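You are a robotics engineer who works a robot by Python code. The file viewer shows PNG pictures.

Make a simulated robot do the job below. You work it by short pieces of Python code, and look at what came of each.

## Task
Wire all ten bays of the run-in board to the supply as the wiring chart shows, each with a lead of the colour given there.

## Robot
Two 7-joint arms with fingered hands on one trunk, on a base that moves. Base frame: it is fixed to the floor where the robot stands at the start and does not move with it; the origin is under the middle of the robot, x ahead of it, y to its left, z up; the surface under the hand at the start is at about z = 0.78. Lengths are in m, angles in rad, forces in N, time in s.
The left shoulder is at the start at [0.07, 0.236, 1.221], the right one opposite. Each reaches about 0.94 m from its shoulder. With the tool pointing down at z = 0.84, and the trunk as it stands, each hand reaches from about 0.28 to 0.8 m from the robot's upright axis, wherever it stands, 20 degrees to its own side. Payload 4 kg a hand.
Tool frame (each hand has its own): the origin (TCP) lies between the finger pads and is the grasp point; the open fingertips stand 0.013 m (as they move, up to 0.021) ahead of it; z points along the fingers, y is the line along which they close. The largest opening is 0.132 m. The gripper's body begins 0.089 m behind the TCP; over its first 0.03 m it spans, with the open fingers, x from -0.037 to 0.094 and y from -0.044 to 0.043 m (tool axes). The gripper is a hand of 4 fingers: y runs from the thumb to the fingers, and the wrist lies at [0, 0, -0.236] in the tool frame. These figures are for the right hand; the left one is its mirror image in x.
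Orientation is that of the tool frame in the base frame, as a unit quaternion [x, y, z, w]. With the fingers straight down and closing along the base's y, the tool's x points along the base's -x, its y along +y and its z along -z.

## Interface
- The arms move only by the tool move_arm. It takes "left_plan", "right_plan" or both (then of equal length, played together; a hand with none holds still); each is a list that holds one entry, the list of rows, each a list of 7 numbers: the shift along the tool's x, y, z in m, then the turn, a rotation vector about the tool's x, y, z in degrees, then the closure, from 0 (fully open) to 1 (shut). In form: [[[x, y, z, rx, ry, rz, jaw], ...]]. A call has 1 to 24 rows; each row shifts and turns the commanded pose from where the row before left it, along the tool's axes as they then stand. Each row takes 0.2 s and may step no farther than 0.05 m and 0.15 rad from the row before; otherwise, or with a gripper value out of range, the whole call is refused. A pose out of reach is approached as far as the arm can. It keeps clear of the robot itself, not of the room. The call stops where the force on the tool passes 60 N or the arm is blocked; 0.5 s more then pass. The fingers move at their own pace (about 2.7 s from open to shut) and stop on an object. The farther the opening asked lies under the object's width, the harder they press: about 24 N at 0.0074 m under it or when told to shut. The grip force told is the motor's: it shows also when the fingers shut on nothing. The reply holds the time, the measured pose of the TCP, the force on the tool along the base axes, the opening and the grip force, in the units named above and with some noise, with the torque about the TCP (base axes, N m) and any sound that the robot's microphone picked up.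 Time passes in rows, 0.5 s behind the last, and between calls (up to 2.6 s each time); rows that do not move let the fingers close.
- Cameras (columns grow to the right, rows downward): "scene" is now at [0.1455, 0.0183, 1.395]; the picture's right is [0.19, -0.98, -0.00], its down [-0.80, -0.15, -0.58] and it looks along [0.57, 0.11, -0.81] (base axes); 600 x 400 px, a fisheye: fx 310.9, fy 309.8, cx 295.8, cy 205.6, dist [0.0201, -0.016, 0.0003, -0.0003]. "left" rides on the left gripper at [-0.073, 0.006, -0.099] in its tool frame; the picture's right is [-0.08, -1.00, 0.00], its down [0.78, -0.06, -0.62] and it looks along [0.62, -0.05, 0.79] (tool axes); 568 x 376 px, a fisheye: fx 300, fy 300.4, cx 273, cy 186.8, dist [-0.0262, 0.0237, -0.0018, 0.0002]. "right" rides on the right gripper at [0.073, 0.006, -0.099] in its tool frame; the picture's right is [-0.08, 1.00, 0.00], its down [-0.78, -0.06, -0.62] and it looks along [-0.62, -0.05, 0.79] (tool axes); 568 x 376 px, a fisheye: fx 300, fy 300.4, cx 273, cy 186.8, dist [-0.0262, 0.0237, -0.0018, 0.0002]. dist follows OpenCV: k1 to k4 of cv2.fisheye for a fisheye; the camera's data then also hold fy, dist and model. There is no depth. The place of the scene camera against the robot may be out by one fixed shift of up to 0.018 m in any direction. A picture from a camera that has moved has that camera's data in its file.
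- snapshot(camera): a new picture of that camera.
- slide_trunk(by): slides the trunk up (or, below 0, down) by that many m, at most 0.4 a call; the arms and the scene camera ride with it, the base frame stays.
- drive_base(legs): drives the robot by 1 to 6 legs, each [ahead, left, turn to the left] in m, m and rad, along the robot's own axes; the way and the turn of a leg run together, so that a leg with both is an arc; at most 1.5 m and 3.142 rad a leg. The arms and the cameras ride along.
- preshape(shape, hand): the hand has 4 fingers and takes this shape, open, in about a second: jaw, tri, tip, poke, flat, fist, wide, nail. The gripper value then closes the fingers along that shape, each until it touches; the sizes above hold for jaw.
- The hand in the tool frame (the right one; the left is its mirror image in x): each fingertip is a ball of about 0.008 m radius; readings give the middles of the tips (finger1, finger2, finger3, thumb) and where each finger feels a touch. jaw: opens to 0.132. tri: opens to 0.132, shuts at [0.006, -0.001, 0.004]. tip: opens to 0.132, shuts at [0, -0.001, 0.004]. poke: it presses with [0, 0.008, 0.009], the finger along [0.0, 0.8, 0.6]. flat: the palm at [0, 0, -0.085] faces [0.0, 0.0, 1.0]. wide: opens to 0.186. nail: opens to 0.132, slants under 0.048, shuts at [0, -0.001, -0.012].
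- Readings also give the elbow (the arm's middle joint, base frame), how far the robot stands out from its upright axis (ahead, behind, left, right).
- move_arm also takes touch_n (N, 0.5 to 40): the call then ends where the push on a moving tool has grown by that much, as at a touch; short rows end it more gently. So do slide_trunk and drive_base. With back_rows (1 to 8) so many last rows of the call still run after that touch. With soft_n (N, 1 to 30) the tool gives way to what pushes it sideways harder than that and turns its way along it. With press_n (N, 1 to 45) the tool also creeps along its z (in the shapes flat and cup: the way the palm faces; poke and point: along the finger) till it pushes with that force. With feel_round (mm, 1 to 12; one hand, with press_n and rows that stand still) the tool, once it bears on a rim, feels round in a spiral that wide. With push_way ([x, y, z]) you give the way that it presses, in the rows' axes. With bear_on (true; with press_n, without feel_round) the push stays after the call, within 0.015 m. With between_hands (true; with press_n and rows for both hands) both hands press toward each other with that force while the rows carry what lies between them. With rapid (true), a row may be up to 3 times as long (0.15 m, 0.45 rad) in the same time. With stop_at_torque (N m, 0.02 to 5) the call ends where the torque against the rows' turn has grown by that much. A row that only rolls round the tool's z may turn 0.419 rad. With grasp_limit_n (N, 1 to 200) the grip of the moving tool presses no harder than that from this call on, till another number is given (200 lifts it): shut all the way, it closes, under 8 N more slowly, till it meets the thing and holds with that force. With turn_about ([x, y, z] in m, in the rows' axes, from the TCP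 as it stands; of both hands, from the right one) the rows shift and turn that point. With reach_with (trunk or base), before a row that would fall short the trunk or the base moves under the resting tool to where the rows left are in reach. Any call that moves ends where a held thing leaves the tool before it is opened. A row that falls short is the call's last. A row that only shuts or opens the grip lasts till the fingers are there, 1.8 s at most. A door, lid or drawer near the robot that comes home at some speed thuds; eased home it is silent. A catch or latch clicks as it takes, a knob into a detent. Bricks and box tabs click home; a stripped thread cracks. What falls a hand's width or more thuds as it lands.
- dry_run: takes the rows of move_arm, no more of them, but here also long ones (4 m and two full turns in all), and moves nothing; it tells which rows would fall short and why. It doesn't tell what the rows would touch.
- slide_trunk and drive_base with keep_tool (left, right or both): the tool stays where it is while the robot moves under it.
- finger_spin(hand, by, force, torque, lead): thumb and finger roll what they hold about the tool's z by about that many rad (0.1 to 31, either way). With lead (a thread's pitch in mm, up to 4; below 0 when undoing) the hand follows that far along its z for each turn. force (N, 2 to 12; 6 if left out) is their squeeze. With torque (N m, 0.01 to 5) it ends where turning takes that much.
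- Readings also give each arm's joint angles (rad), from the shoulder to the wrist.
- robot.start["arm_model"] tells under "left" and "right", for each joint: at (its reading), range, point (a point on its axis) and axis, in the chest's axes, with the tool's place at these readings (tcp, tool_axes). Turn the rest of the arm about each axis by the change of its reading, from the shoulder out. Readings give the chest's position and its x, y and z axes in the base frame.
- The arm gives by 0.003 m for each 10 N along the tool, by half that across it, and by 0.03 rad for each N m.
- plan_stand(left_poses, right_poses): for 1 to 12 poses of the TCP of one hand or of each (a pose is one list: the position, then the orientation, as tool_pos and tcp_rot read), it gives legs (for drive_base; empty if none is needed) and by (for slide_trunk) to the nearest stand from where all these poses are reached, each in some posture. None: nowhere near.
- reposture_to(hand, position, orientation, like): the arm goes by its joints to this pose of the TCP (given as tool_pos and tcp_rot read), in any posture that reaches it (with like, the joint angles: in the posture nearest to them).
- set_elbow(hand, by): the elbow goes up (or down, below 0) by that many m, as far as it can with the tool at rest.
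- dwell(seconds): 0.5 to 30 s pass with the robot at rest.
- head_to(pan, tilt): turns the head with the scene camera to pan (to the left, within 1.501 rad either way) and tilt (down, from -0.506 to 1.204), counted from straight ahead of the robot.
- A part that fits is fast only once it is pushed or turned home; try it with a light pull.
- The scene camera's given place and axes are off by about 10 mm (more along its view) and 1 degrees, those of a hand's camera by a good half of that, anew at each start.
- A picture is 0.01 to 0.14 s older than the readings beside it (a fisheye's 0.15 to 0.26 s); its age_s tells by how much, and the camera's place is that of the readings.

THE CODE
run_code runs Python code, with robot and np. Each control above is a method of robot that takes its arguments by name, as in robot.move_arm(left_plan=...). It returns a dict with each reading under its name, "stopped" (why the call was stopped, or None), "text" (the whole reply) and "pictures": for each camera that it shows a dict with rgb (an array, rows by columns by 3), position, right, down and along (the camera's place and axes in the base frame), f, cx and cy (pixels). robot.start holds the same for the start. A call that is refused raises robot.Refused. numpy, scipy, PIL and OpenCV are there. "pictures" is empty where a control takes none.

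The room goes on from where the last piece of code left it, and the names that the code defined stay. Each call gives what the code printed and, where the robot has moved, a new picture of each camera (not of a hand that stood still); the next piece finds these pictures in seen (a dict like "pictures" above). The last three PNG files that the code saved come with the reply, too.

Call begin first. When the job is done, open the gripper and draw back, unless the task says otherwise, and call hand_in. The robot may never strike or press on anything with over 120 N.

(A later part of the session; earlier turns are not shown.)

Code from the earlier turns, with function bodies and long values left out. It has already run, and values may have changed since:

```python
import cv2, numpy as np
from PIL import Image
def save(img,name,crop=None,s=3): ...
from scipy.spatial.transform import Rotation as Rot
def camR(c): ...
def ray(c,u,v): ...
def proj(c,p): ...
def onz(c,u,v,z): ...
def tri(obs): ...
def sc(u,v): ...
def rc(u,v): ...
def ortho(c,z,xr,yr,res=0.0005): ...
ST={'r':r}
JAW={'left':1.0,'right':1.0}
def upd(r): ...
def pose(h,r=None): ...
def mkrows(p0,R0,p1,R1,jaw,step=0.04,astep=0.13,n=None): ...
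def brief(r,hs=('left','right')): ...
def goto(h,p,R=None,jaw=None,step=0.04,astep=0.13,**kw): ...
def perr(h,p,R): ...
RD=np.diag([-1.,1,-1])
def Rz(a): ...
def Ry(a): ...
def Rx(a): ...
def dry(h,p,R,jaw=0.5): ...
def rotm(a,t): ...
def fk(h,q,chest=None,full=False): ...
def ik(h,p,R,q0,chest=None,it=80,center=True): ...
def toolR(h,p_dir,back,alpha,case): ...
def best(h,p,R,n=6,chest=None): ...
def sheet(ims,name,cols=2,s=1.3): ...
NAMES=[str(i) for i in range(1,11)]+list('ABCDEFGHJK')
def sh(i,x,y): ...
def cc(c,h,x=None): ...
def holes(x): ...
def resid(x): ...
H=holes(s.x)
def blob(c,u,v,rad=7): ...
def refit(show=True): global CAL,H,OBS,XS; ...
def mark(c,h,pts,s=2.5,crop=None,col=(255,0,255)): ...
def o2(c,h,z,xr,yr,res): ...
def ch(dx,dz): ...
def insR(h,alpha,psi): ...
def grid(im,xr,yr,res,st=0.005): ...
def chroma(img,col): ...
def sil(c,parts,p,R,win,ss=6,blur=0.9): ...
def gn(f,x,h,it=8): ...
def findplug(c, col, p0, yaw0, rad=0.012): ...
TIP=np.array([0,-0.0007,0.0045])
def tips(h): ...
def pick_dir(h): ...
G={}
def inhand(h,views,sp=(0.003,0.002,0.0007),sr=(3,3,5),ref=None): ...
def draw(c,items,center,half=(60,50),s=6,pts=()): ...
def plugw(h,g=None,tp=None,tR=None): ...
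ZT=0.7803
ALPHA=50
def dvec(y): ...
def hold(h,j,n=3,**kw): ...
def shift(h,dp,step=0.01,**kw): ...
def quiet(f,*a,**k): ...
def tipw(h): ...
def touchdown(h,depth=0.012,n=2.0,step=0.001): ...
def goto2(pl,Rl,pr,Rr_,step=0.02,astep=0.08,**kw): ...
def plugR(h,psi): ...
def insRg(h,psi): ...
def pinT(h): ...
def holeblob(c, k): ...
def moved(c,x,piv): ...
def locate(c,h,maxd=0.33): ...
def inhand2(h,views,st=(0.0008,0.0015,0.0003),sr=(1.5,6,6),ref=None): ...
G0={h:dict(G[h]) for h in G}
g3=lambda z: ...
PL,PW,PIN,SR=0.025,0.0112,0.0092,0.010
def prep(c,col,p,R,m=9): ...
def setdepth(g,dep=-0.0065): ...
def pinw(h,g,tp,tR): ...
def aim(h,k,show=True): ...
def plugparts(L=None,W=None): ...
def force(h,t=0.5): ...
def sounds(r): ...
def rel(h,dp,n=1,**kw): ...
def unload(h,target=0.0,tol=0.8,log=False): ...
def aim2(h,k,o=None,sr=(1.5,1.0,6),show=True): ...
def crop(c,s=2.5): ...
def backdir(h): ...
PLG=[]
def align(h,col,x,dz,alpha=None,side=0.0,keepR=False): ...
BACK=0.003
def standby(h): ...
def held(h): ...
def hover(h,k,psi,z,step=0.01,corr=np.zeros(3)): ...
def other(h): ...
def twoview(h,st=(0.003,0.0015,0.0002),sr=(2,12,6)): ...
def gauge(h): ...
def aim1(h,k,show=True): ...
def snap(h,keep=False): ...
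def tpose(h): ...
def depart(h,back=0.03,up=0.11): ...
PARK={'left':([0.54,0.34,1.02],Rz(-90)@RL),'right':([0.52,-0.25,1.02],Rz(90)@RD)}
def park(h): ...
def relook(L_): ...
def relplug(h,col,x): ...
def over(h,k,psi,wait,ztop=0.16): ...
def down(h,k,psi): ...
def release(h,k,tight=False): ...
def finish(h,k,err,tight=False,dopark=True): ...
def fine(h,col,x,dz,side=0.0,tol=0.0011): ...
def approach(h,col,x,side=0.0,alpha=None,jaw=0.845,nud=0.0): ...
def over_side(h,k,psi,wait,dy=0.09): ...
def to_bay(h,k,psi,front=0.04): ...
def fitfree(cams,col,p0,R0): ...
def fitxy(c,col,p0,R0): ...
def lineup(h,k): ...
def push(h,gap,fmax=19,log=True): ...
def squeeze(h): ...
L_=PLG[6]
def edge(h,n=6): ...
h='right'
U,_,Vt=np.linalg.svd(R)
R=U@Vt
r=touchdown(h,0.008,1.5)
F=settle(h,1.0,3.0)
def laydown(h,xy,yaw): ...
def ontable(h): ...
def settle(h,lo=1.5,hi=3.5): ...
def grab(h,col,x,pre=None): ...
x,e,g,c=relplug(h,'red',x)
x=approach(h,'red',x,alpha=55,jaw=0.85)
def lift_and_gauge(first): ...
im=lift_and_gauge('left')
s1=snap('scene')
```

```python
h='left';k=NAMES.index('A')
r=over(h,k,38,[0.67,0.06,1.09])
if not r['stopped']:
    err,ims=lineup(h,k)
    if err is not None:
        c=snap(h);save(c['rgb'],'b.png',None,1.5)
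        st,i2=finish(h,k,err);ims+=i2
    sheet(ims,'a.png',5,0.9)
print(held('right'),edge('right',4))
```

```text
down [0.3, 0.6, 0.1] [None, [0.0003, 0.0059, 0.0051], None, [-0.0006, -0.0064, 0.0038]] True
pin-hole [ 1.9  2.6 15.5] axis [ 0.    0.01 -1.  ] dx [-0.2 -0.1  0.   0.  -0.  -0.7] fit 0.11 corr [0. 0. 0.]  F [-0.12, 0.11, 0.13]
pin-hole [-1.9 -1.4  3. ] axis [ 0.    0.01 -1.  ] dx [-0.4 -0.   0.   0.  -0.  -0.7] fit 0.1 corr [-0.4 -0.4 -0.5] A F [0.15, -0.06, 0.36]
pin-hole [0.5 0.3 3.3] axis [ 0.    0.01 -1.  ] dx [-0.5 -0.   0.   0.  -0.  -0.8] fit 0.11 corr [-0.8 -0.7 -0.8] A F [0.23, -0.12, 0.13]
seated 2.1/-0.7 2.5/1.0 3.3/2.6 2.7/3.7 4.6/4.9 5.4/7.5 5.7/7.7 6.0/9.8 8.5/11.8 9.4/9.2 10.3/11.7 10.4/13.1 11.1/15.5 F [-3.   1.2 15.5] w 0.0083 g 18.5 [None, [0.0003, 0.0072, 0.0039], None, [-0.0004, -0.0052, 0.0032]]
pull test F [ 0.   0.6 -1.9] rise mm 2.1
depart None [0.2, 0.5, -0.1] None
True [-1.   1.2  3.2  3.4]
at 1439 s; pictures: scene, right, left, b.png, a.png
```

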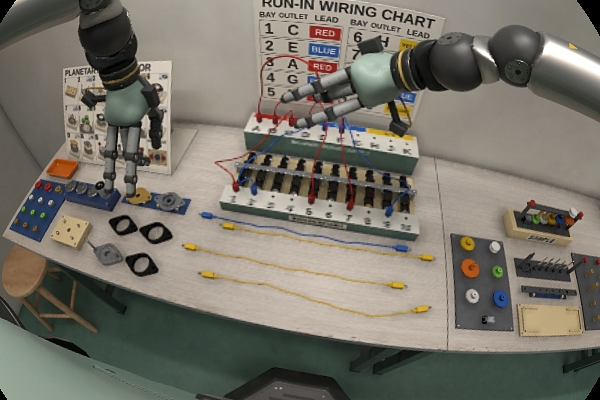

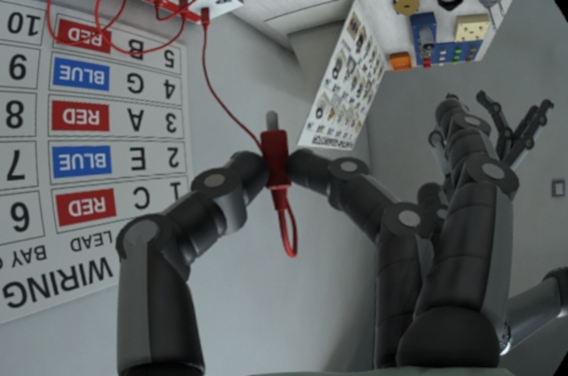

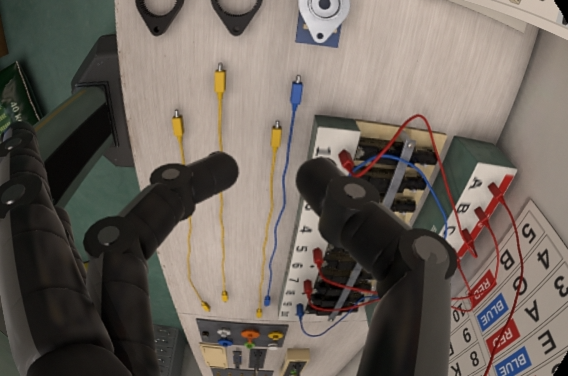

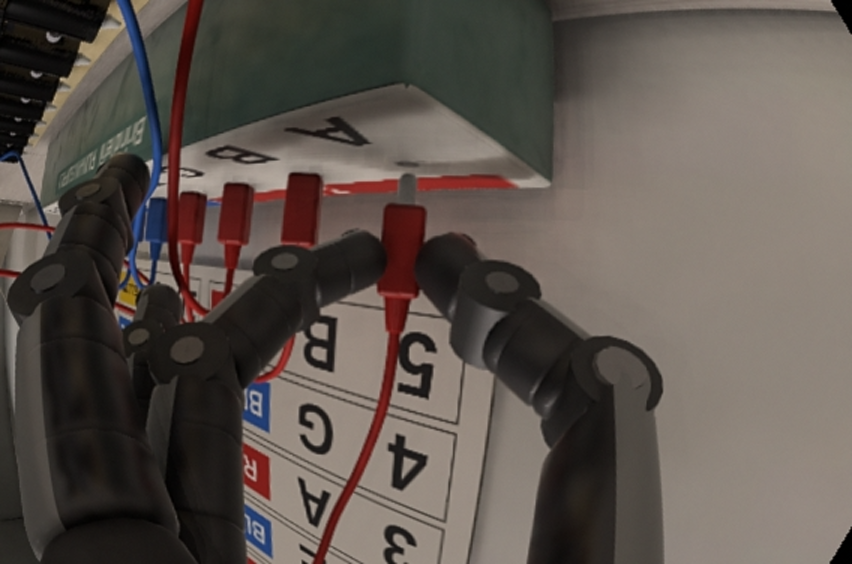

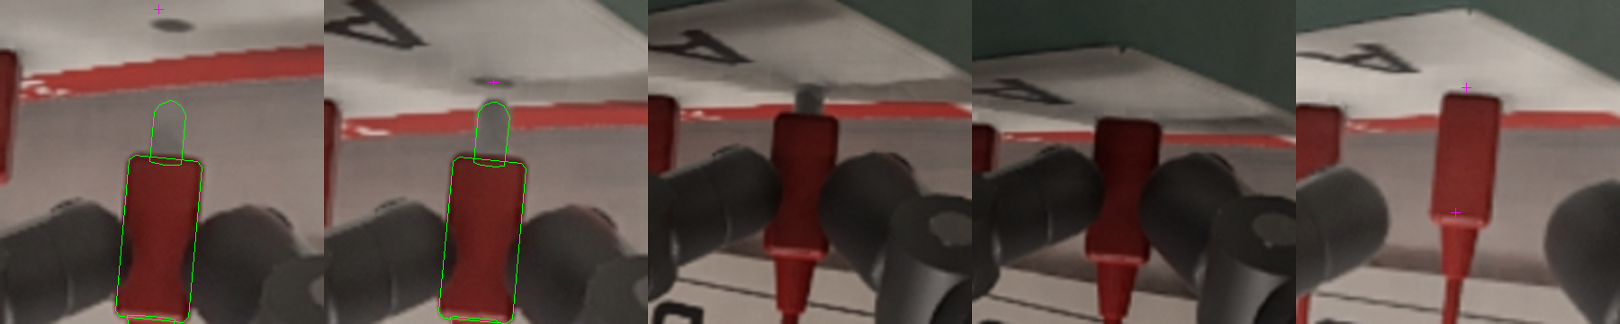

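```python
def to_bay(h,k,psi,front=0.035):
    Ri=insRg(h,psi);p,R=pose(h)
    r=goto(h,[0.605,(p[1]+H[k][1])/2,1.06],Ri,step=0.02)
    off=np.array([-front,0,0])
    r=goto(h,H[k]+off+[0,0,0.17]-Ri@pinT(h),Ri,step=0.015)
    r=goto(h,H[k]+off+[0,0,0.065]-Ri@pinT(h),Ri,step=0.006,touch_n=3)
    if not r['stopped']: r=goto(h,H[k]+[0,0,0.04]-Ri@pinT(h),Ri,step=0.006,touch_n=3)
    if not r['stopped']: r=down(h,k,psi)
    return r
h='right';k=2
r=to_bay(h,k,50)
if not r['stopped']:
    err,ims=lineup(h,k)
    if err is not None:
        c=snap(h);save(c['rgb'],'b.png',None,1.5)
        st,i2=finish(h,k,err,True);ims+=i2
    sheet(ims,'a.png',5,0.9)
s1=snap('scene');save(s1['rgb'],'c.png',(170,60,450,330),3.5)
```

```text
down [0.7, -0.4, -0.1] [None, [-0.0003, 0.0049, 0.004], None, [-0.0002, -0.0064, 0.0037]] True
pin-hole [ 0.9 -1.5 15.1] axis [-0.  0. -1.] dx [-0.2  0.2  0.  -0.  -0.  -0.1] fit 0.11 corr [ 0.4 -1.9 -0.9] 3,4 F [-0.26, 0.04, -0.28]
pin-hole [-0.1  1.2  6.5] axis [-0.  0. -1.] dx [-0.2  0.2  0.   0.  -0.  -0. ] fit 0.11 corr [0. 0. 0.]  F [-0.04, 0.11, -0.17]
pin-hole [ 0.2 -0.2  3.1] axis [-0. -0. -1.] dx [-0.2  0.2  0.   0.  -0.   0.1] fit 0.11 corr [0. 0. 0.]  F [-0.21, -0.15, -0.15]
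seated 0.1/1.8 2.7/2.8 2.7/4.7 4.1/6.0 5.2/7.5 7.5/10.5 6.6/11.7 11.1/10.1 11.1/12.3 11.3/13.9 10.7/17.8 F [-0.4 -1.7 17.8] w 0.0078 g 18.0 [None, [0.001, 0.0059, 0.0031], None, [-0.0006, -0.0067, 0.0024]]
pull test F [-0.1  1.  -3.1] rise mm 2.0
depart None [-0.8, 0.2, -0.2] None
at 1504 s; pictures: scene, right, b.png, a.png, c.png
```

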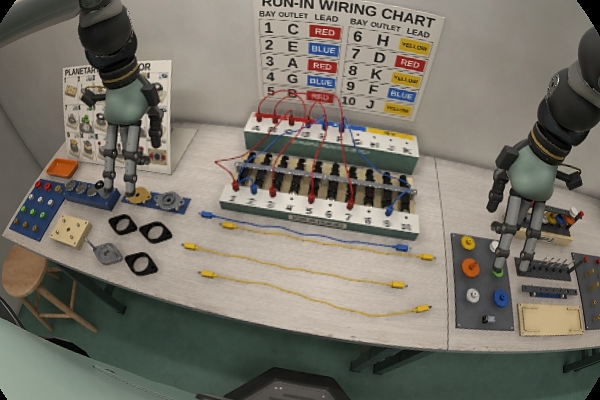

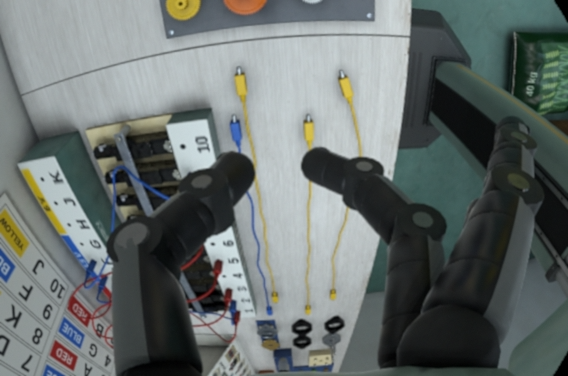

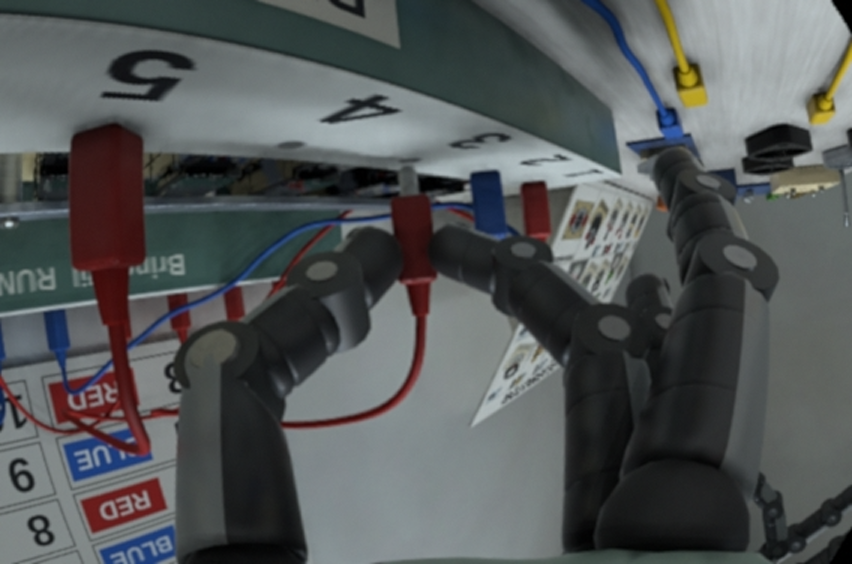

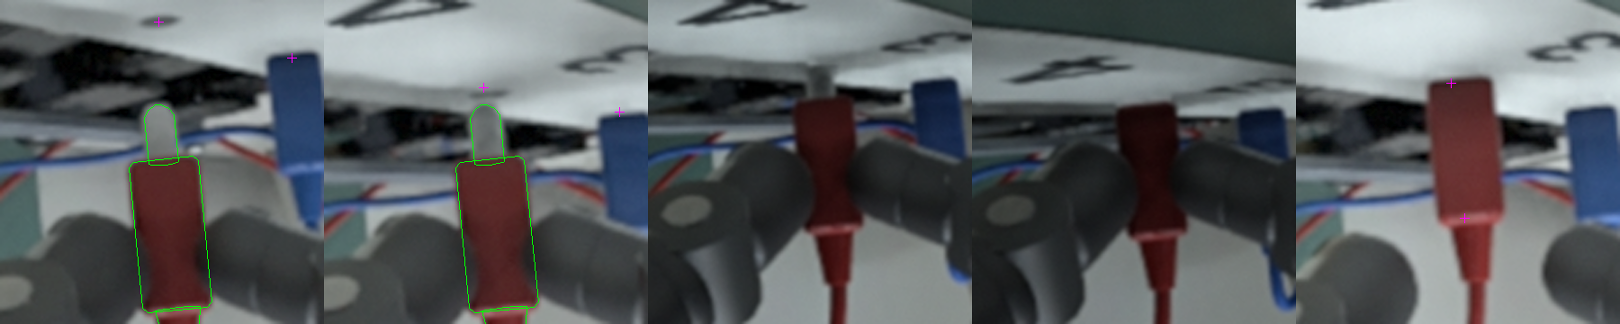

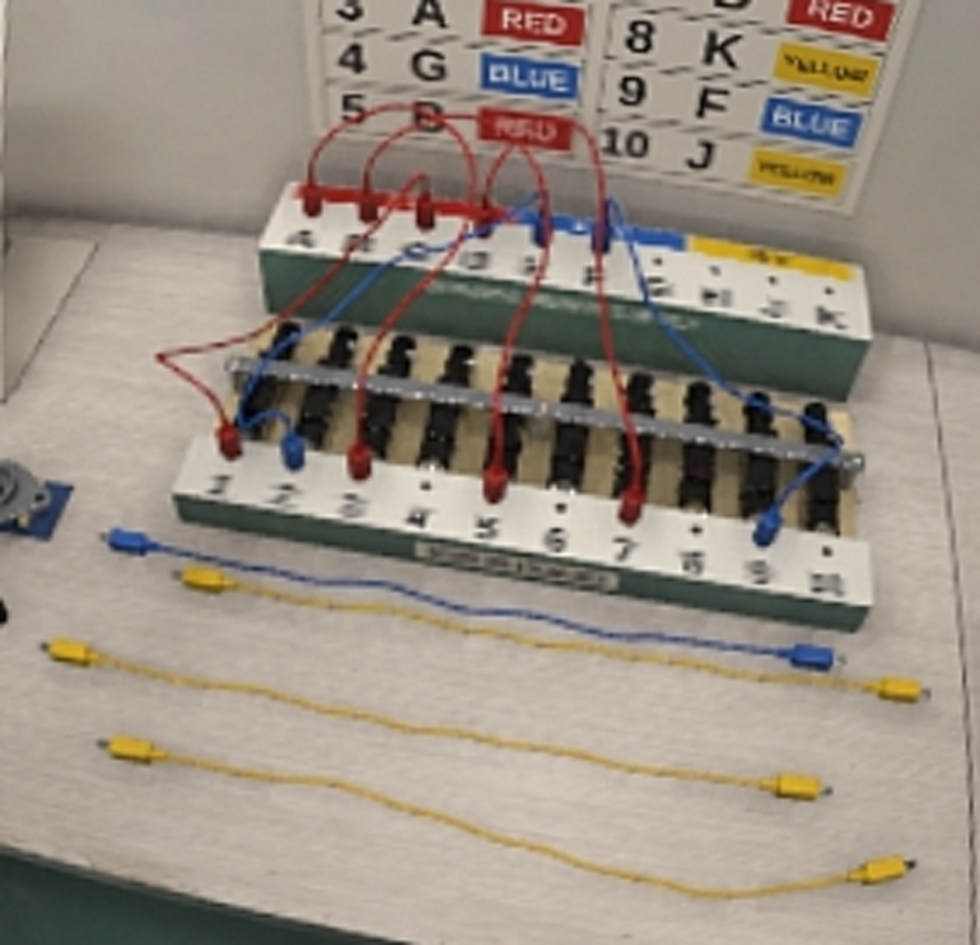

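```python
c=snap('right');cr=cc(c,'right');tp,tR=c['tp'],c['tR']
def onplane(u,v,x0):
    o=tR.T@(cr['position']-tp);d=tR.T@ray(cr,u,v);return o+d*(x0-o[0])/d[0]
for n,uv in [('j1',(214,181)),('j1 out',(190,186)),('j2',(137,233)),('j2 out',(116,243)),('base out',(120,370)),('base in',(203,370)),('f j1',(347,166)),('f j2',(407,217))]: print(n,onplane(*uv,0.011))
cl=cc(snap('left'),'left')
xr=(0.36,0.68)
a_=ortho(cl,ZT+0.005,xr,(0.02,0.40),0.0005);b_=ortho(cr,ZT+0.005,xr,(-0.32,0.02),0.0005)
Image.fromarray(grid(np.hstack([a_,b_]),xr,(-0.32,0.40),0.0005,0.02)).save('a.png')
```

```text
j1 [ 0.011  -0.0216 -0.0174]
j1 out [ 0.011  -0.0303 -0.0192]
j2 [ 0.011  -0.0441 -0.0418]
j2 out [ 0.011  -0.0506 -0.0461]
base out [ 0.011  -0.0357 -0.0862]
base in [ 0.011  -0.0157 -0.0838]
f j1 [ 0.011   0.0265 -0.0144]
f j2 [ 0.011   0.0395 -0.0429]
at 1510 s; pictures: scene, a.png
```

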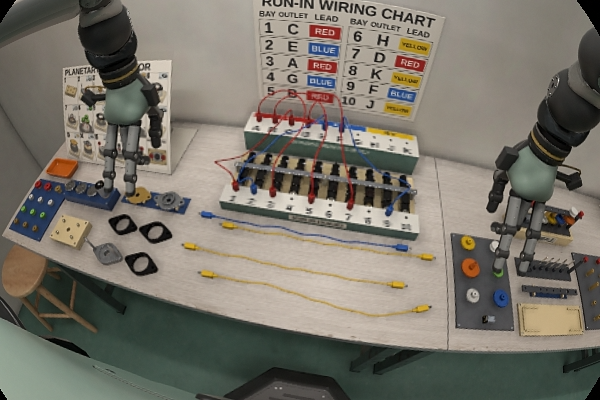

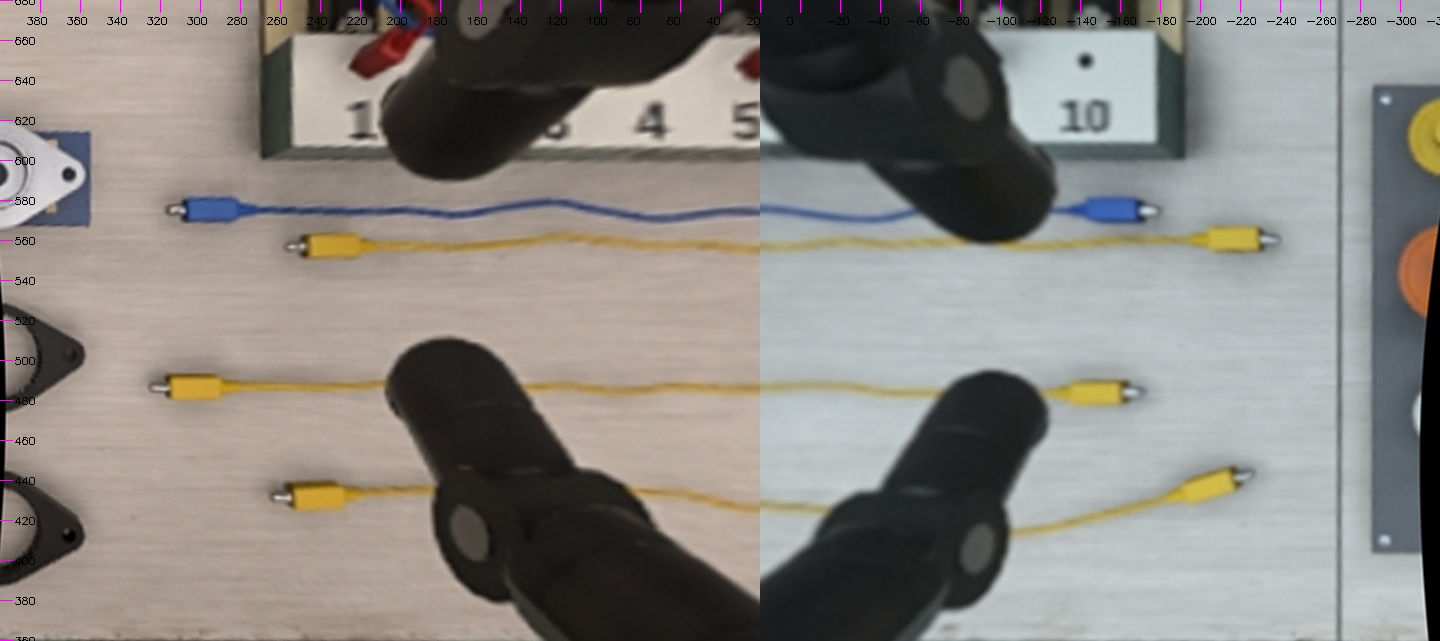

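```python
def vmove(h,col,x,xy,yaw,jaw=0.86,side=0.0,lift=0.003):
    d=dvec(x[2]);R=toolR(h,d,[0,0,1],90,'B');pc=np.array([x[0],x[1],ZT+0.011])
    goto(h,pc-R@TIP+[0,0,0.09],R,jaw=0.75,step=0.03,astep=0.12)
    goto(h,pc-R@TIP+[0,0,0.05],R,step=0.02);hold(h,jaw,3)
    x,e=align(h,col,x,0.035,90,side)
    x=fine(h,col,x,0.03,side)
    rel(h,[0,0,-0.018],6,touch_n=2)
    x=fine(h,col,x,0.008,side)
    r=touchdown(h,0.014,1.5);F=settle(h,0.8,2.5);print(h,col,'down',F,ontable(h),ST['r'].get(h+'_touch'))
    x,e,g,c=relplug(h,col,x);print(x,(g['R'].T@(g['p']-TIP)*1000).round(1))
    r=hold(h,1.0,4,grasp_limit_n=6);print('w',r[h+'_width'],held(h))
    if not held(h): hold(h,jaw,3);shift(h,[0,0,0.05]);return None
    rel(h,[0,0,lift+0.001],2)
    R2=Rz(yaw-x[2])@pose(h)[1];q=g['p'].copy();q[1]=TIP[1];p2=np.r_[xy,0]-R2@q;p2[2]=pose(h)[0][2]
    r=goto(h,p2,R2,step=0.005,astep=0.04,touch_n=3)
    touchdown(h,0.007,1.0);hold(h,0.85,3);shift(h,[0,0,0.05],step=0.008)
    x,e,g,c=relplug(h,col,np.r_[xy,yaw]);print('now',x,round(e,2));return x
YC=PLG[7];BL=PLG[8]
YC['right']=vmove('right','yellow',YC['right'],[0.515,-0.212],-90);park('right')
YC['left']=vmove('left','yellow',YC['left'],[0.515,0.226],90,jaw=0.875,side=0.0015)
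```

```text
right yellow down [ 0.1  -0.28  0.81] True [None, None, None, [-0.001, -0.0207, 0.0153]]
[  0.5591  -0.2167 -89.4763] [ 3.4 -0.1 -4.2]
w 0.0089 True
now [  0.5147  -0.2115 -90.9509] 0.12
left yellow down [0.59 0.82 3.45] False None
[ 0.5574  0.233  89.6715] [ 1.6 -1.8 -6.6]
w 0.005 False
at 1598 s; pictures: scene, left
```

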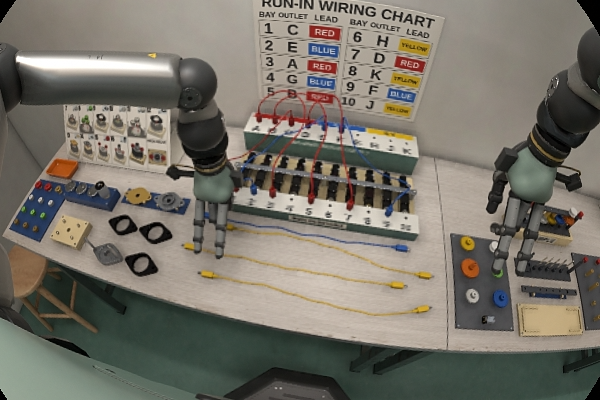

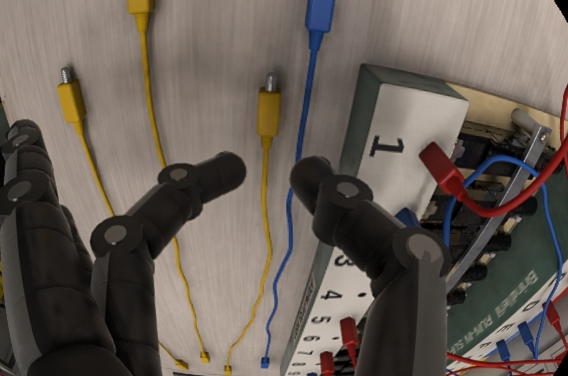

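```python
h='left';x=PLG[7]['left']=np.array([0.5574,0.233,90.])
x,e,g,c=relplug(h,'yellow',x);print(x,e)
x=fine(h,'yellow',x,0.02,0.001);rel(h,[0,0,-0.008],4,touch_n=2);x=fine(h,'yellow',x,0.008,0.001)
r=quiet(rel,h,[0,-0.002,-0.005],5,touch_n=1.5);print(r['stopped'])
if r['stopped']: rel(h,[0,0,0.0008])
rel(h,[-0.02,0,0],8);rel(h,[0,0,0.02],4)
x[0]-=0.017;x,e,g,c=relplug(h,'yellow',x);print(x,e)
YC['left']=vmove('left','yellow',x,[0.515,0.228],90,jaw=0.86)
if YC['left'] is not None:
    BL['left']=vmove('left','blue',BL['left'],[0.54,0.29],90);park('left')
```

```text
[ 0.5566  0.234  90.0814] 0.15158124268054962
None
[ 0.5364  0.2335 95.9078] 0.16149021685123444
left yellow down [ 0.76 -0.22  1.58] True [None, [-0.0004, 0.0155, 0.015], None, [0.0011, -0.0208, 0.0156]]
[ 0.538   0.2314 95.539 ] [ 3.   0.2 -3.3]
w 0.0086 True
now [ 0.5151  0.2293 96.582 ] 0.15
left blue down [0.19 0.37 1.62] True [None, None, None, [0.0013, -0.0215, 0.0152]]
[ 0.5754  0.2939 88.8924] [ 2.9 -0.4 -3.1]
w 0.0091 True
now [ 0.5436  0.2911 91.6949] 0.13
at 1711 s; pictures: scene, left
```

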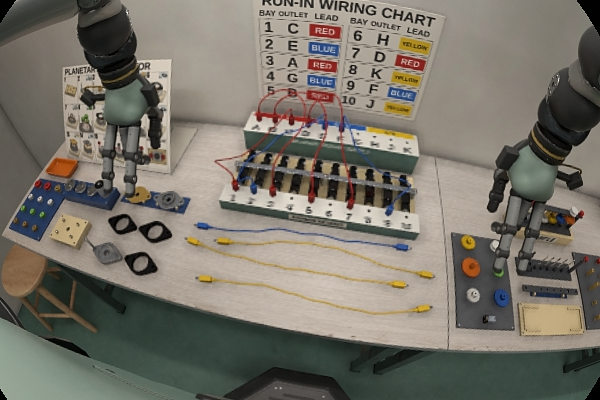

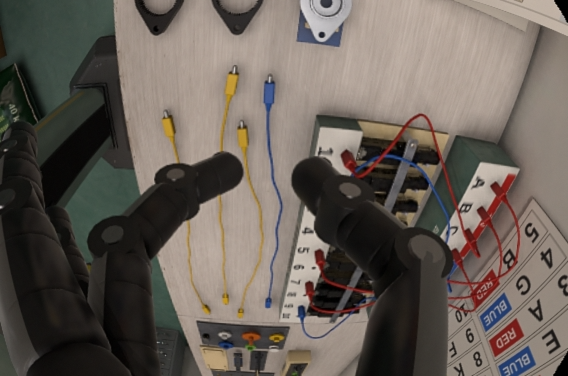

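```python
h='right';Rk=Ry(-12)@Rz(180)@RD
print(Rk[:,2],dry(h,[0.57,-0.15,0.90],Rz(135)@RD)['text'].split('\n')[0])
goto(h,[0.55,-0.17,0.95],Rz(135)@RD,step=0.03,astep=0.12)
goto(h,[0.575,-0.153,0.90],Rk,step=0.02,astep=0.12);hold(h,0.975,4,grasp_limit_n=4)
goto(h,np.array([0.587,-0.153,ZT+0.05])-Rk@TIP,Rk,step=0.006,touch_n=2)
x,e,g,c=relplug(h,'blue',BL['right']);print(x,e,c['tp']+c['tR']@TIP,tipw(h))
Image.fromarray(mark(c,h,[np.r_[x[:2],ZT+PW],[0.587,-0.153,ZT+0.011],[0.601,-0.153,0.816]],2)).save('a.png')
```

```text
[ 0.2079  0.     -0.9781] every row is in reach
[  0.5768  -0.1577 -56.1472] 0.6182906627655029 [ 0.5856 -0.1532  0.8279] [[ 0.6062 -0.2573  0.8501]
 [ 0.5862 -0.1642  0.8296]
 [ 0.5604 -0.2574  0.8391]
 [ 0.5863 -0.1442  0.8309]]
at 1724 s; pictures: scene, right, a.png
```

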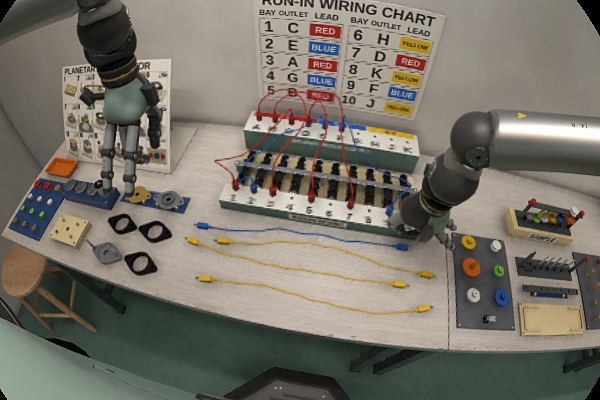

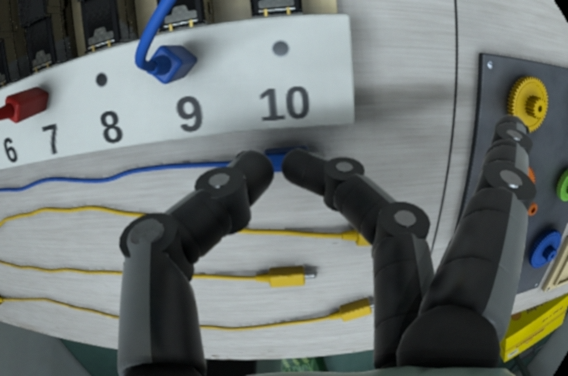

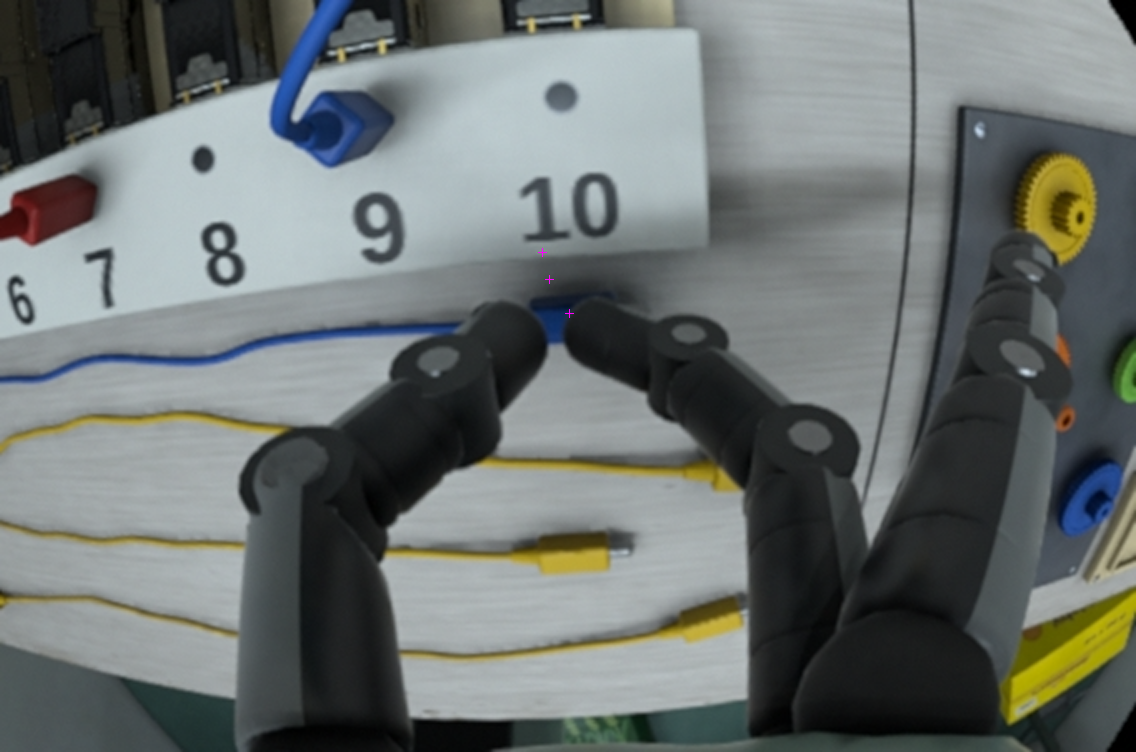

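```python
r=quiet(rel,h,[0.002,0,-0.025],8,touch_n=2);print(r['stopped'],r.get(h+'_touch'),tpose(h)[0]+Rk@TIP)
if not r['stopped']:
    r=touchdown(h,0.014,1.5);p_,R_=tpose(h);print(r['stopped'],r.get(h+'_touch'),p_+R_@TIP)
    if (p_+R_@TIP)[2]<ZT+0.015:
        rel(h,[0,0,0.0015]);r=rel(h,[-0.036,0,0],12,touch_n=3);print(r['stopped'])
        rel(h,[0.004,0,0.03],4)
c=snap(h);save(c['rgb'],'a.png',None,2)
```

```text
None None [ 0.5889 -0.1531  0.8041]
stopped in row 15 (right hand): the force on the tool changed by as much as was asked; the commanded pose now lies on the row's line, as far along as the tool got [None, None, None, [-0.0063, -0.0124, 0.0139]] [ 0.5892 -0.154   0.7899]
None
at 1737 s; pictures: scene, right, a.png
```

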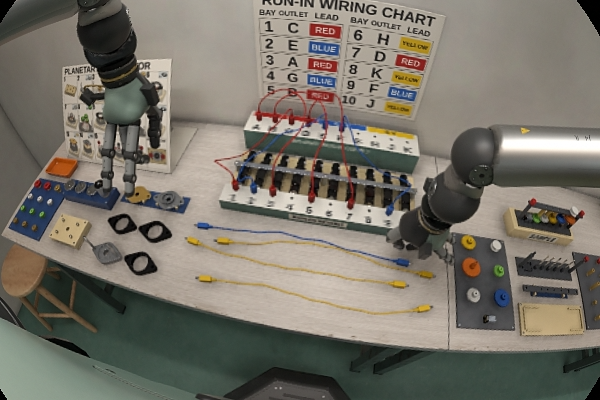

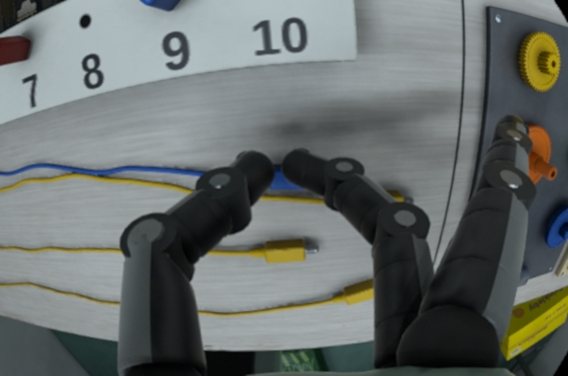

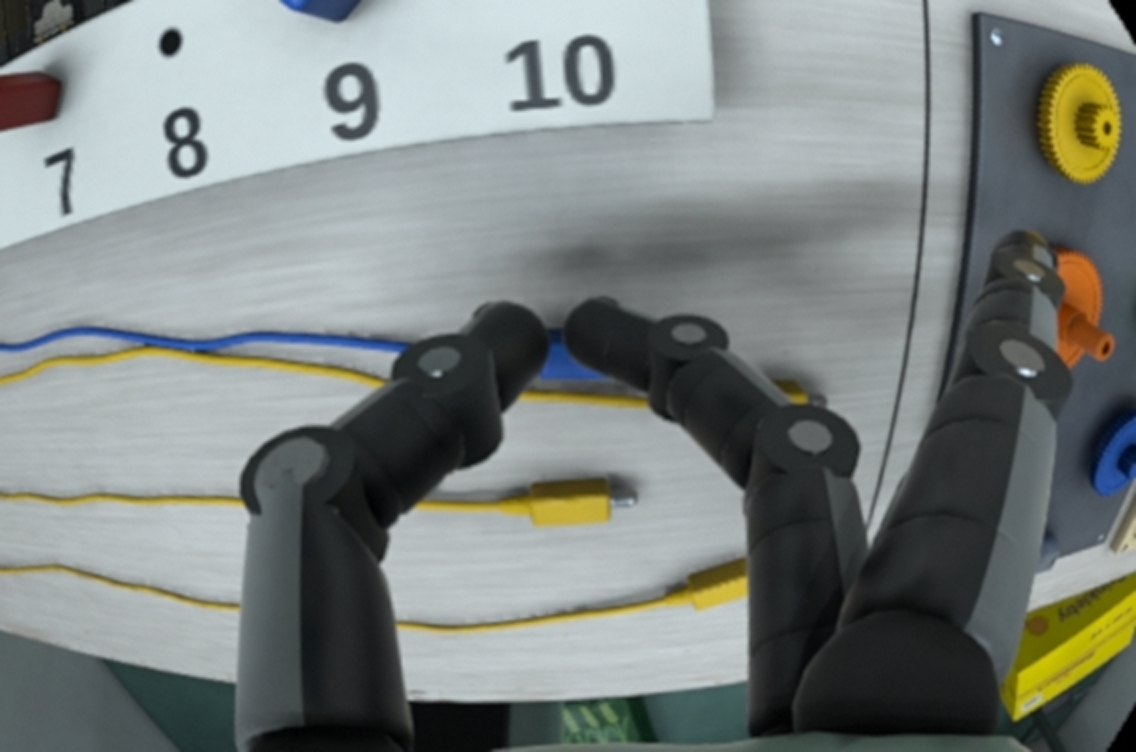

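```python
goto(h,[0.55,-0.17,0.93],Rz(135)@RD,step=0.02,astep=0.12,jaw=0.5);goto(h,[0.50,-0.23,0.95],Rz(90)@RD,step=0.03,astep=0.12)
def tablemap():
    cl=cc(snap('left'),'left');cr=cc(snap('right'),'right');xr=(0.36,0.64)
    a_=ortho(cl,ZT+0.005,xr,(0.02,0.40),0.0005);b_=ortho(cr,ZT+0.005,xr,(-0.32,0.02),0.0005)
    Image.fromarray(grid(np.hstack([a_,b_]),xr,(-0.32,0.40),0.0005,0.02)).save('a.png')
goto('left',[0.50,0.32,0.97],PARK['left'][1],jaw=0.2);hold('right',0.2,3);hold('left',0.2,3)
tablemap()
```

```text
at 1751 s; pictures: scene, right, left, a.png
```

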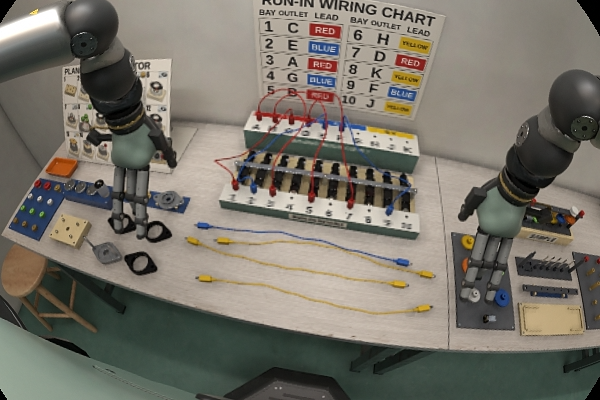

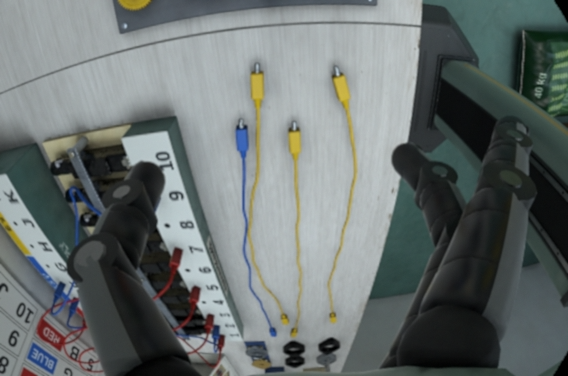

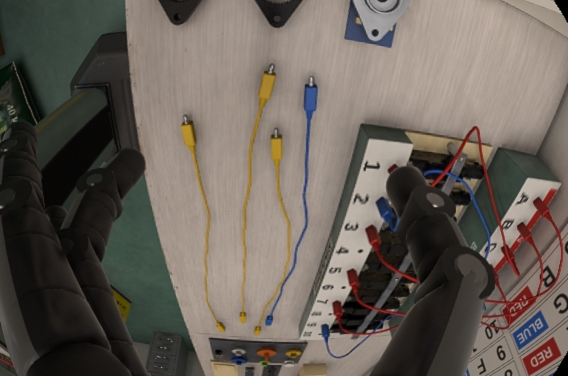

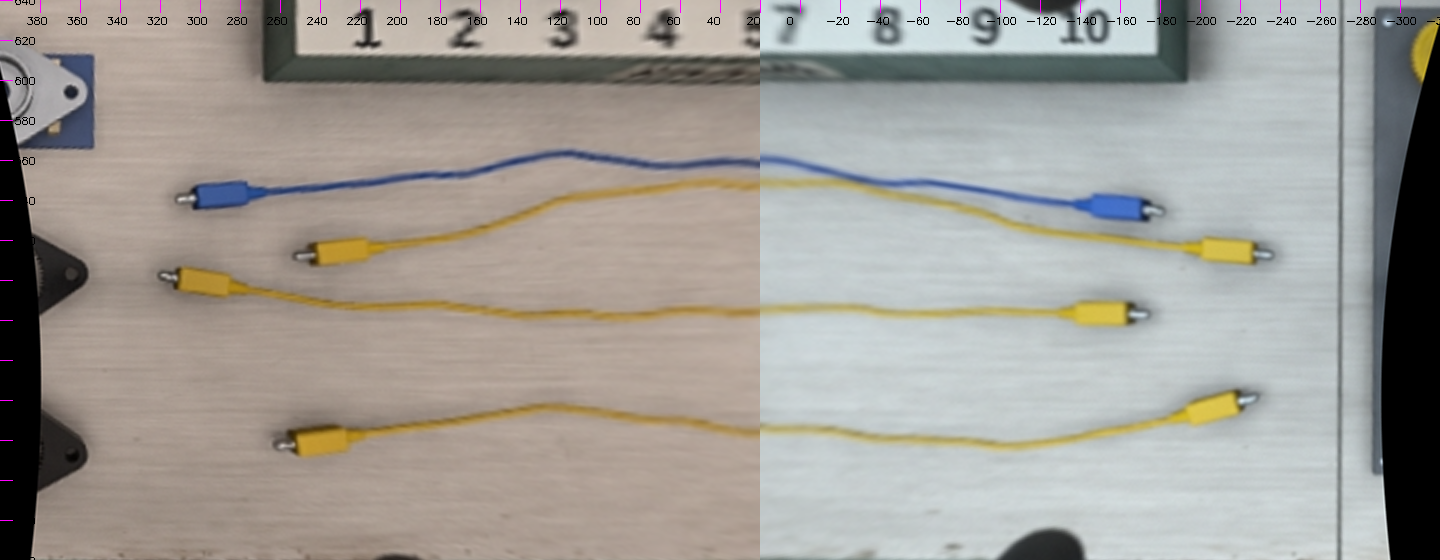

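```python
def approach(h,col,x,side=0.0,alpha=None,jaw=0.845,nud=0.0):
    d=dvec(x[2]);R=toolR(h,d,[0,0,1],alpha or ALPHA,'B');pc=np.array([x[0],x[1],ZT+0.012])-BACK*d
    r=goto(h,pc-R@TIP+[0,0,0.09],R,jaw=0.72,step=0.03,astep=0.12)
    r=goto(h,pc-R@TIP+[0,0,0.035],R,step=0.02)
    e_=perr(h,pc-R@TIP+[0,0,0.035],R)
    if np.abs(e_[0]).max()>7 or np.abs(e_[1]).max()>2: print('FELL SHORT',e_,r['text'].split('\n')[-1]); return None
    hold(h,jaw,3)
    x,e=align(h,col,x,0.02,alpha,side)
    x=fine(h,col,x,0.007,side)
    if nud:
        yv=pose(h)[1][:,1]
        r=quiet(rel,h,[0,0,-0.004]-dvec(x[2])*0.002,4,touch_n=1.5)
        if r['stopped']: rel(h,[0,0,0.0008])
        rel(h,yv*nud,6);rel(h,[0,0,0.004],2)
        x0=x.copy();x[:2]+=yv[:2]*(nud-0.003*np.sign(nud))
        x,e=align(h,col,x,0.008,alpha,side);print('nudged',x0,'->',x,round(e,2))
        x=fine(h,col,x,0.007,side)
    r=touchdown(h,0.013);print('touch',bool(r['stopped']),r[h+'_wrist_force'],r.get(h+'_touch'),'tips z',tipw(h)[:,2])
    return x
BL['right']=np.array([0.5365,-0.158,-94.]);BL['left']=np.array([0.543,0.29,94.]);L_=BL;relook(L_)
h='right';x=approach(h,'blue',L_[h],side=-0.001,alpha=54,jaw=0.855,nud=-0.008)
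c=snap(h);save(c['rgb'],'c.png',(0,60,568,280),2)
im=grab(h,'blue',x);Image.fromarray(im).save('a.png');print(held(h))
```

```text
left [ 0.5426  0.289  94.0004] 0.11
right [  0.5367  -0.1569 -94.4689] 0.2
nudged [  0.5354  -0.1604 -94.7321] -> [  0.5384  -0.1606 -97.9285] 0.09
touch True [0.4, -0.5, 0.1] None tips z [0.8205 0.7918 0.793  0.7938]
2nd [0.08 0.23 1.79] True [None, None, None, [-0.0066, -0.0197, 0.0143]] pinch z 0.7914
plug rel. to pinch mm [ 1.1  0.2 -5.5] fit 0.09
closed w 0.0053 g 5.9 F [-0.02, 0.32, 3.08] [None, [0.0007, 0.0077, 0.0054], [-0.0269, 0.0917, 0.0012], [-0.001, -0.0069, 0.0064]]
squeeze 21 w 0.0055 g 9.0 [None, [0.0006, 0.0068, 0.0044], None, [0.0, -0.0055, 0.004]]
inhand [ 0.1 -2.   0.   0.1 -0.1  0.6] 0.14 edge [-0.9 -0.   4.   3.1]
True
at 1806 s; pictures: scene, right, c.png, a.png
```

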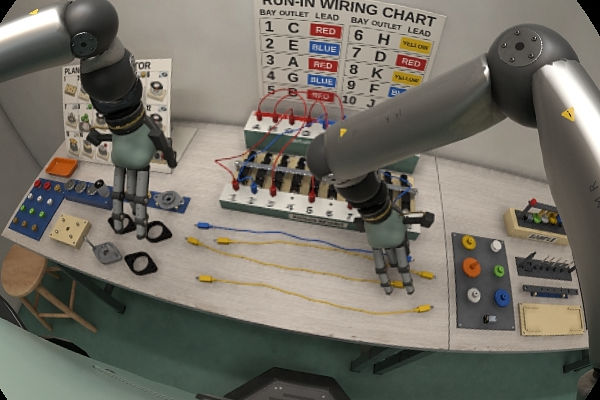

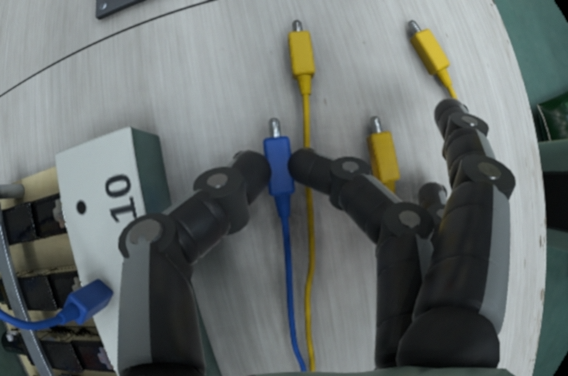

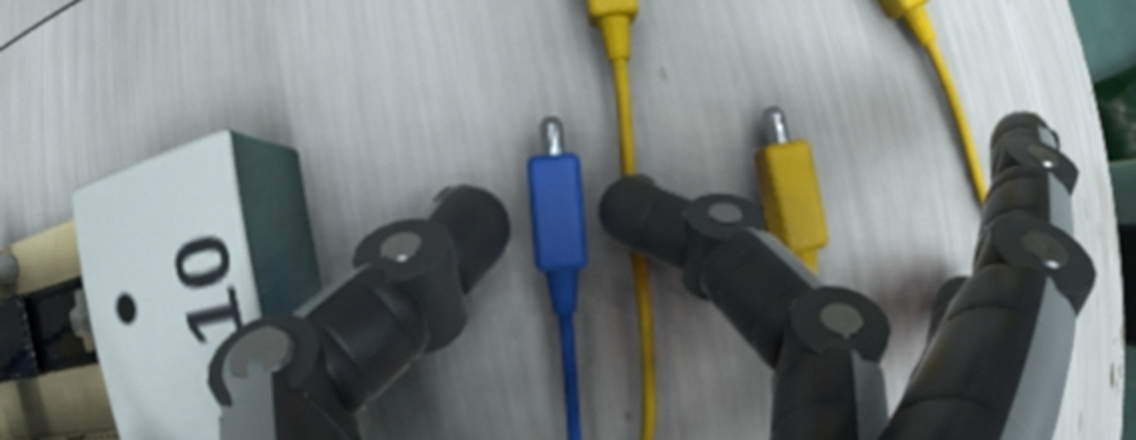

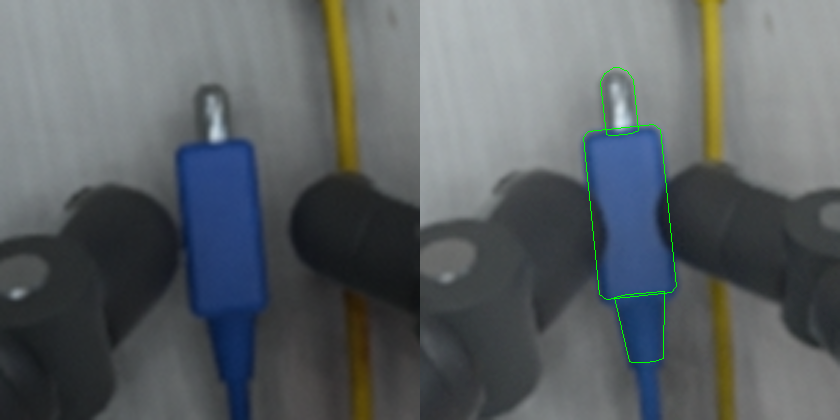

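```python
def held(h):
    r=ST['r'];t=r.get(h+'_touch');return r[h+'_width']>0.0025 and bool(t) and t[1] is not None and t[3] is not None and t[1][1]-t[3][1]>0.007
standby('right')
h='left';x=approach(h,'blue',L_[h],alpha=53,jaw=0.86)
im=grab(h,'blue',x);Image.fromarray(im).save('a.png');print(held('left'),held('right'))
if held('left') and held('right'):
    standby('left');im=lift_and_gauge('right');Image.fromarray(im).save('b.png')
```

```text
touch True [-0.1, -0.5, 0.3] None tips z [0.8166 0.7911 0.7886 0.7924]
2nd [0.46 0.14 3.03] False [None, [0.0001, 0.0045, 0.0045], [0.0271, 0.098, -0.0017], [0.0046, -0.0148, 0.0107]] pinch z 0.7914
plug rel. to pinch mm [ 3.8 -0.6 -5.5] fit 0.1
closed w 0.0111 g 6.3 F [-0.6, -0.51, 2.9] [None, [-0.001, 0.004, 0.0039], [0.0276, 0.0938, -0.0003], [-0.0004, -0.008, 0.0029]]
squeeze 9 w 0.0102 g 9.7 [None, [0.0001, 0.005, 0.0032], None, [0.0003, -0.0069, 0.0033]]
inhand [-0.2 -0.8  0.1  0.  -0.1  0.6] 0.16 edge [0.1 0.4 3.1 2.3]
True True
left twoview [-0.  -0.1  0.   0.   2.5 -0.4  2.2  3. ] fit 0.2
right twoview [-0.1 -0.7  0.   2.9  0.2  1.7  0.9 -0.7] fit 0.2
at 1861 s; pictures: scene, right, left, a.png, b.png
```

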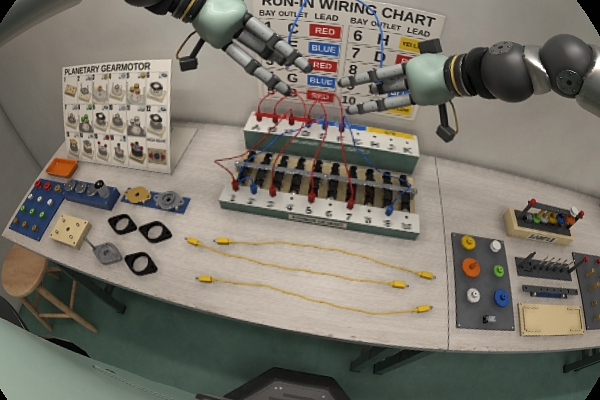

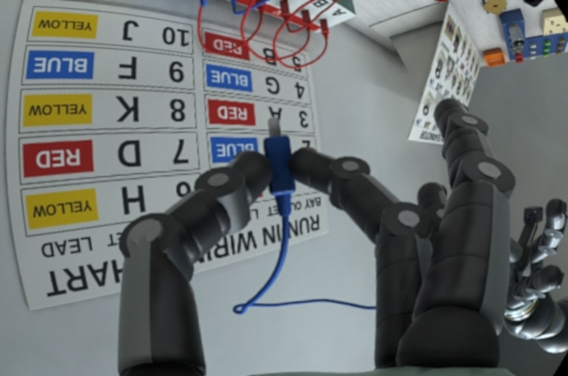

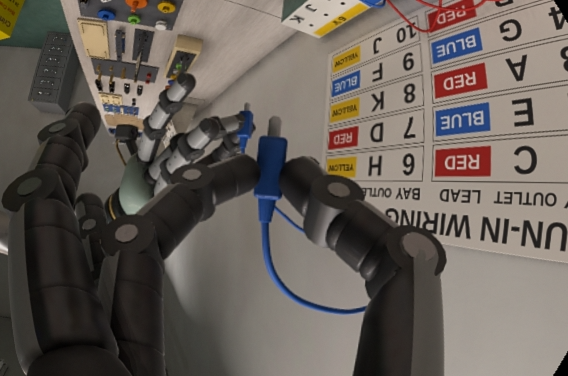

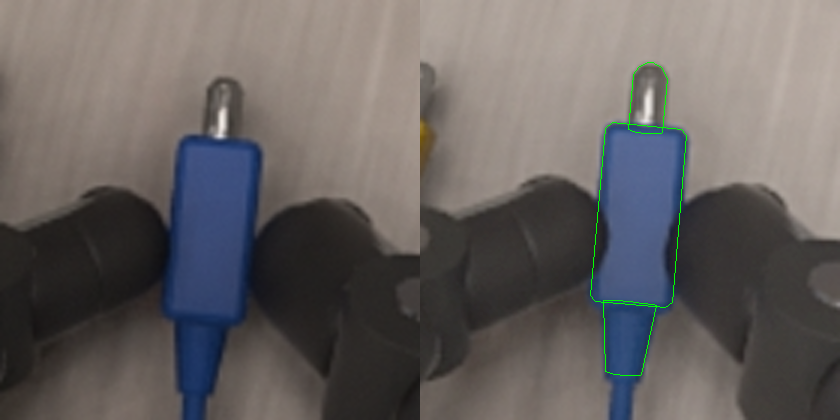

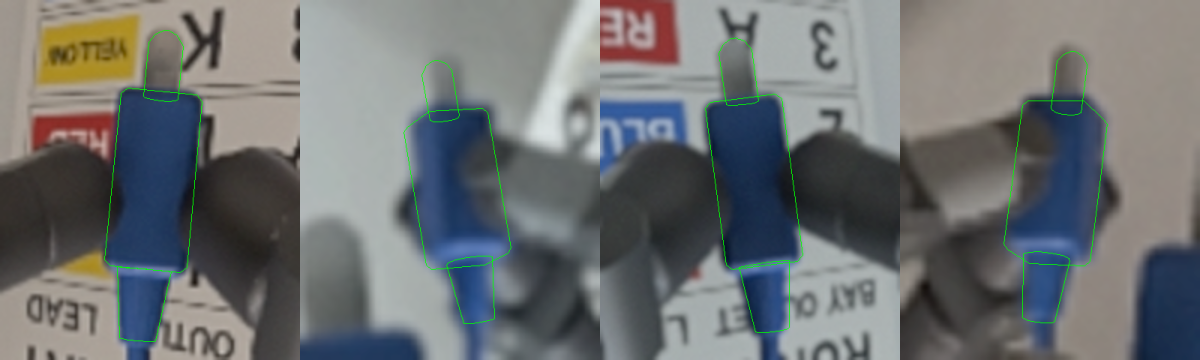

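```python
def repitch(h,deg):
    g=G0[h];R=g['R']@Ry(deg);g['p']=TIP+R@g['R'].T@(g['p']-TIP);g['R']=R;G[h]=dict(g)
repitch('left',-1.5)
h='right';k=NAMES.index('G')
r=over(h,k,42,[0.68,0.09,1.11],0.19)
if not r['stopped']:
    err,ims=lineup(h,k);sheet(ims,'a.png',2,1)
```

```text
down [0.0, 0.2, -0.4] [None, [0.0001, 0.0065, 0.0054], None, [0.0, -0.0053, 0.0039]] True
pin-hole [-1.3 -2.8 11.9] axis [-0. -0. -1.] dx [-0.2  0.3  0.   0.  -0.  -0.2] fit 0.18 corr [ 0.4 -1.9 -1.5] H,J F [0.19, 0.06, 0.16]
pin-hole [ 0.5 -0.1  5.4] axis [-0. -0. -1.] dx [-0.3  0.4  0.   0.  -0.  -0.2] fit 0.18 corr [ 1.7 -0.9 -1.2] G,H,J F [0.06, -0.37, -0.12]
at 1879 s; pictures: scene, right, left, a.png
```

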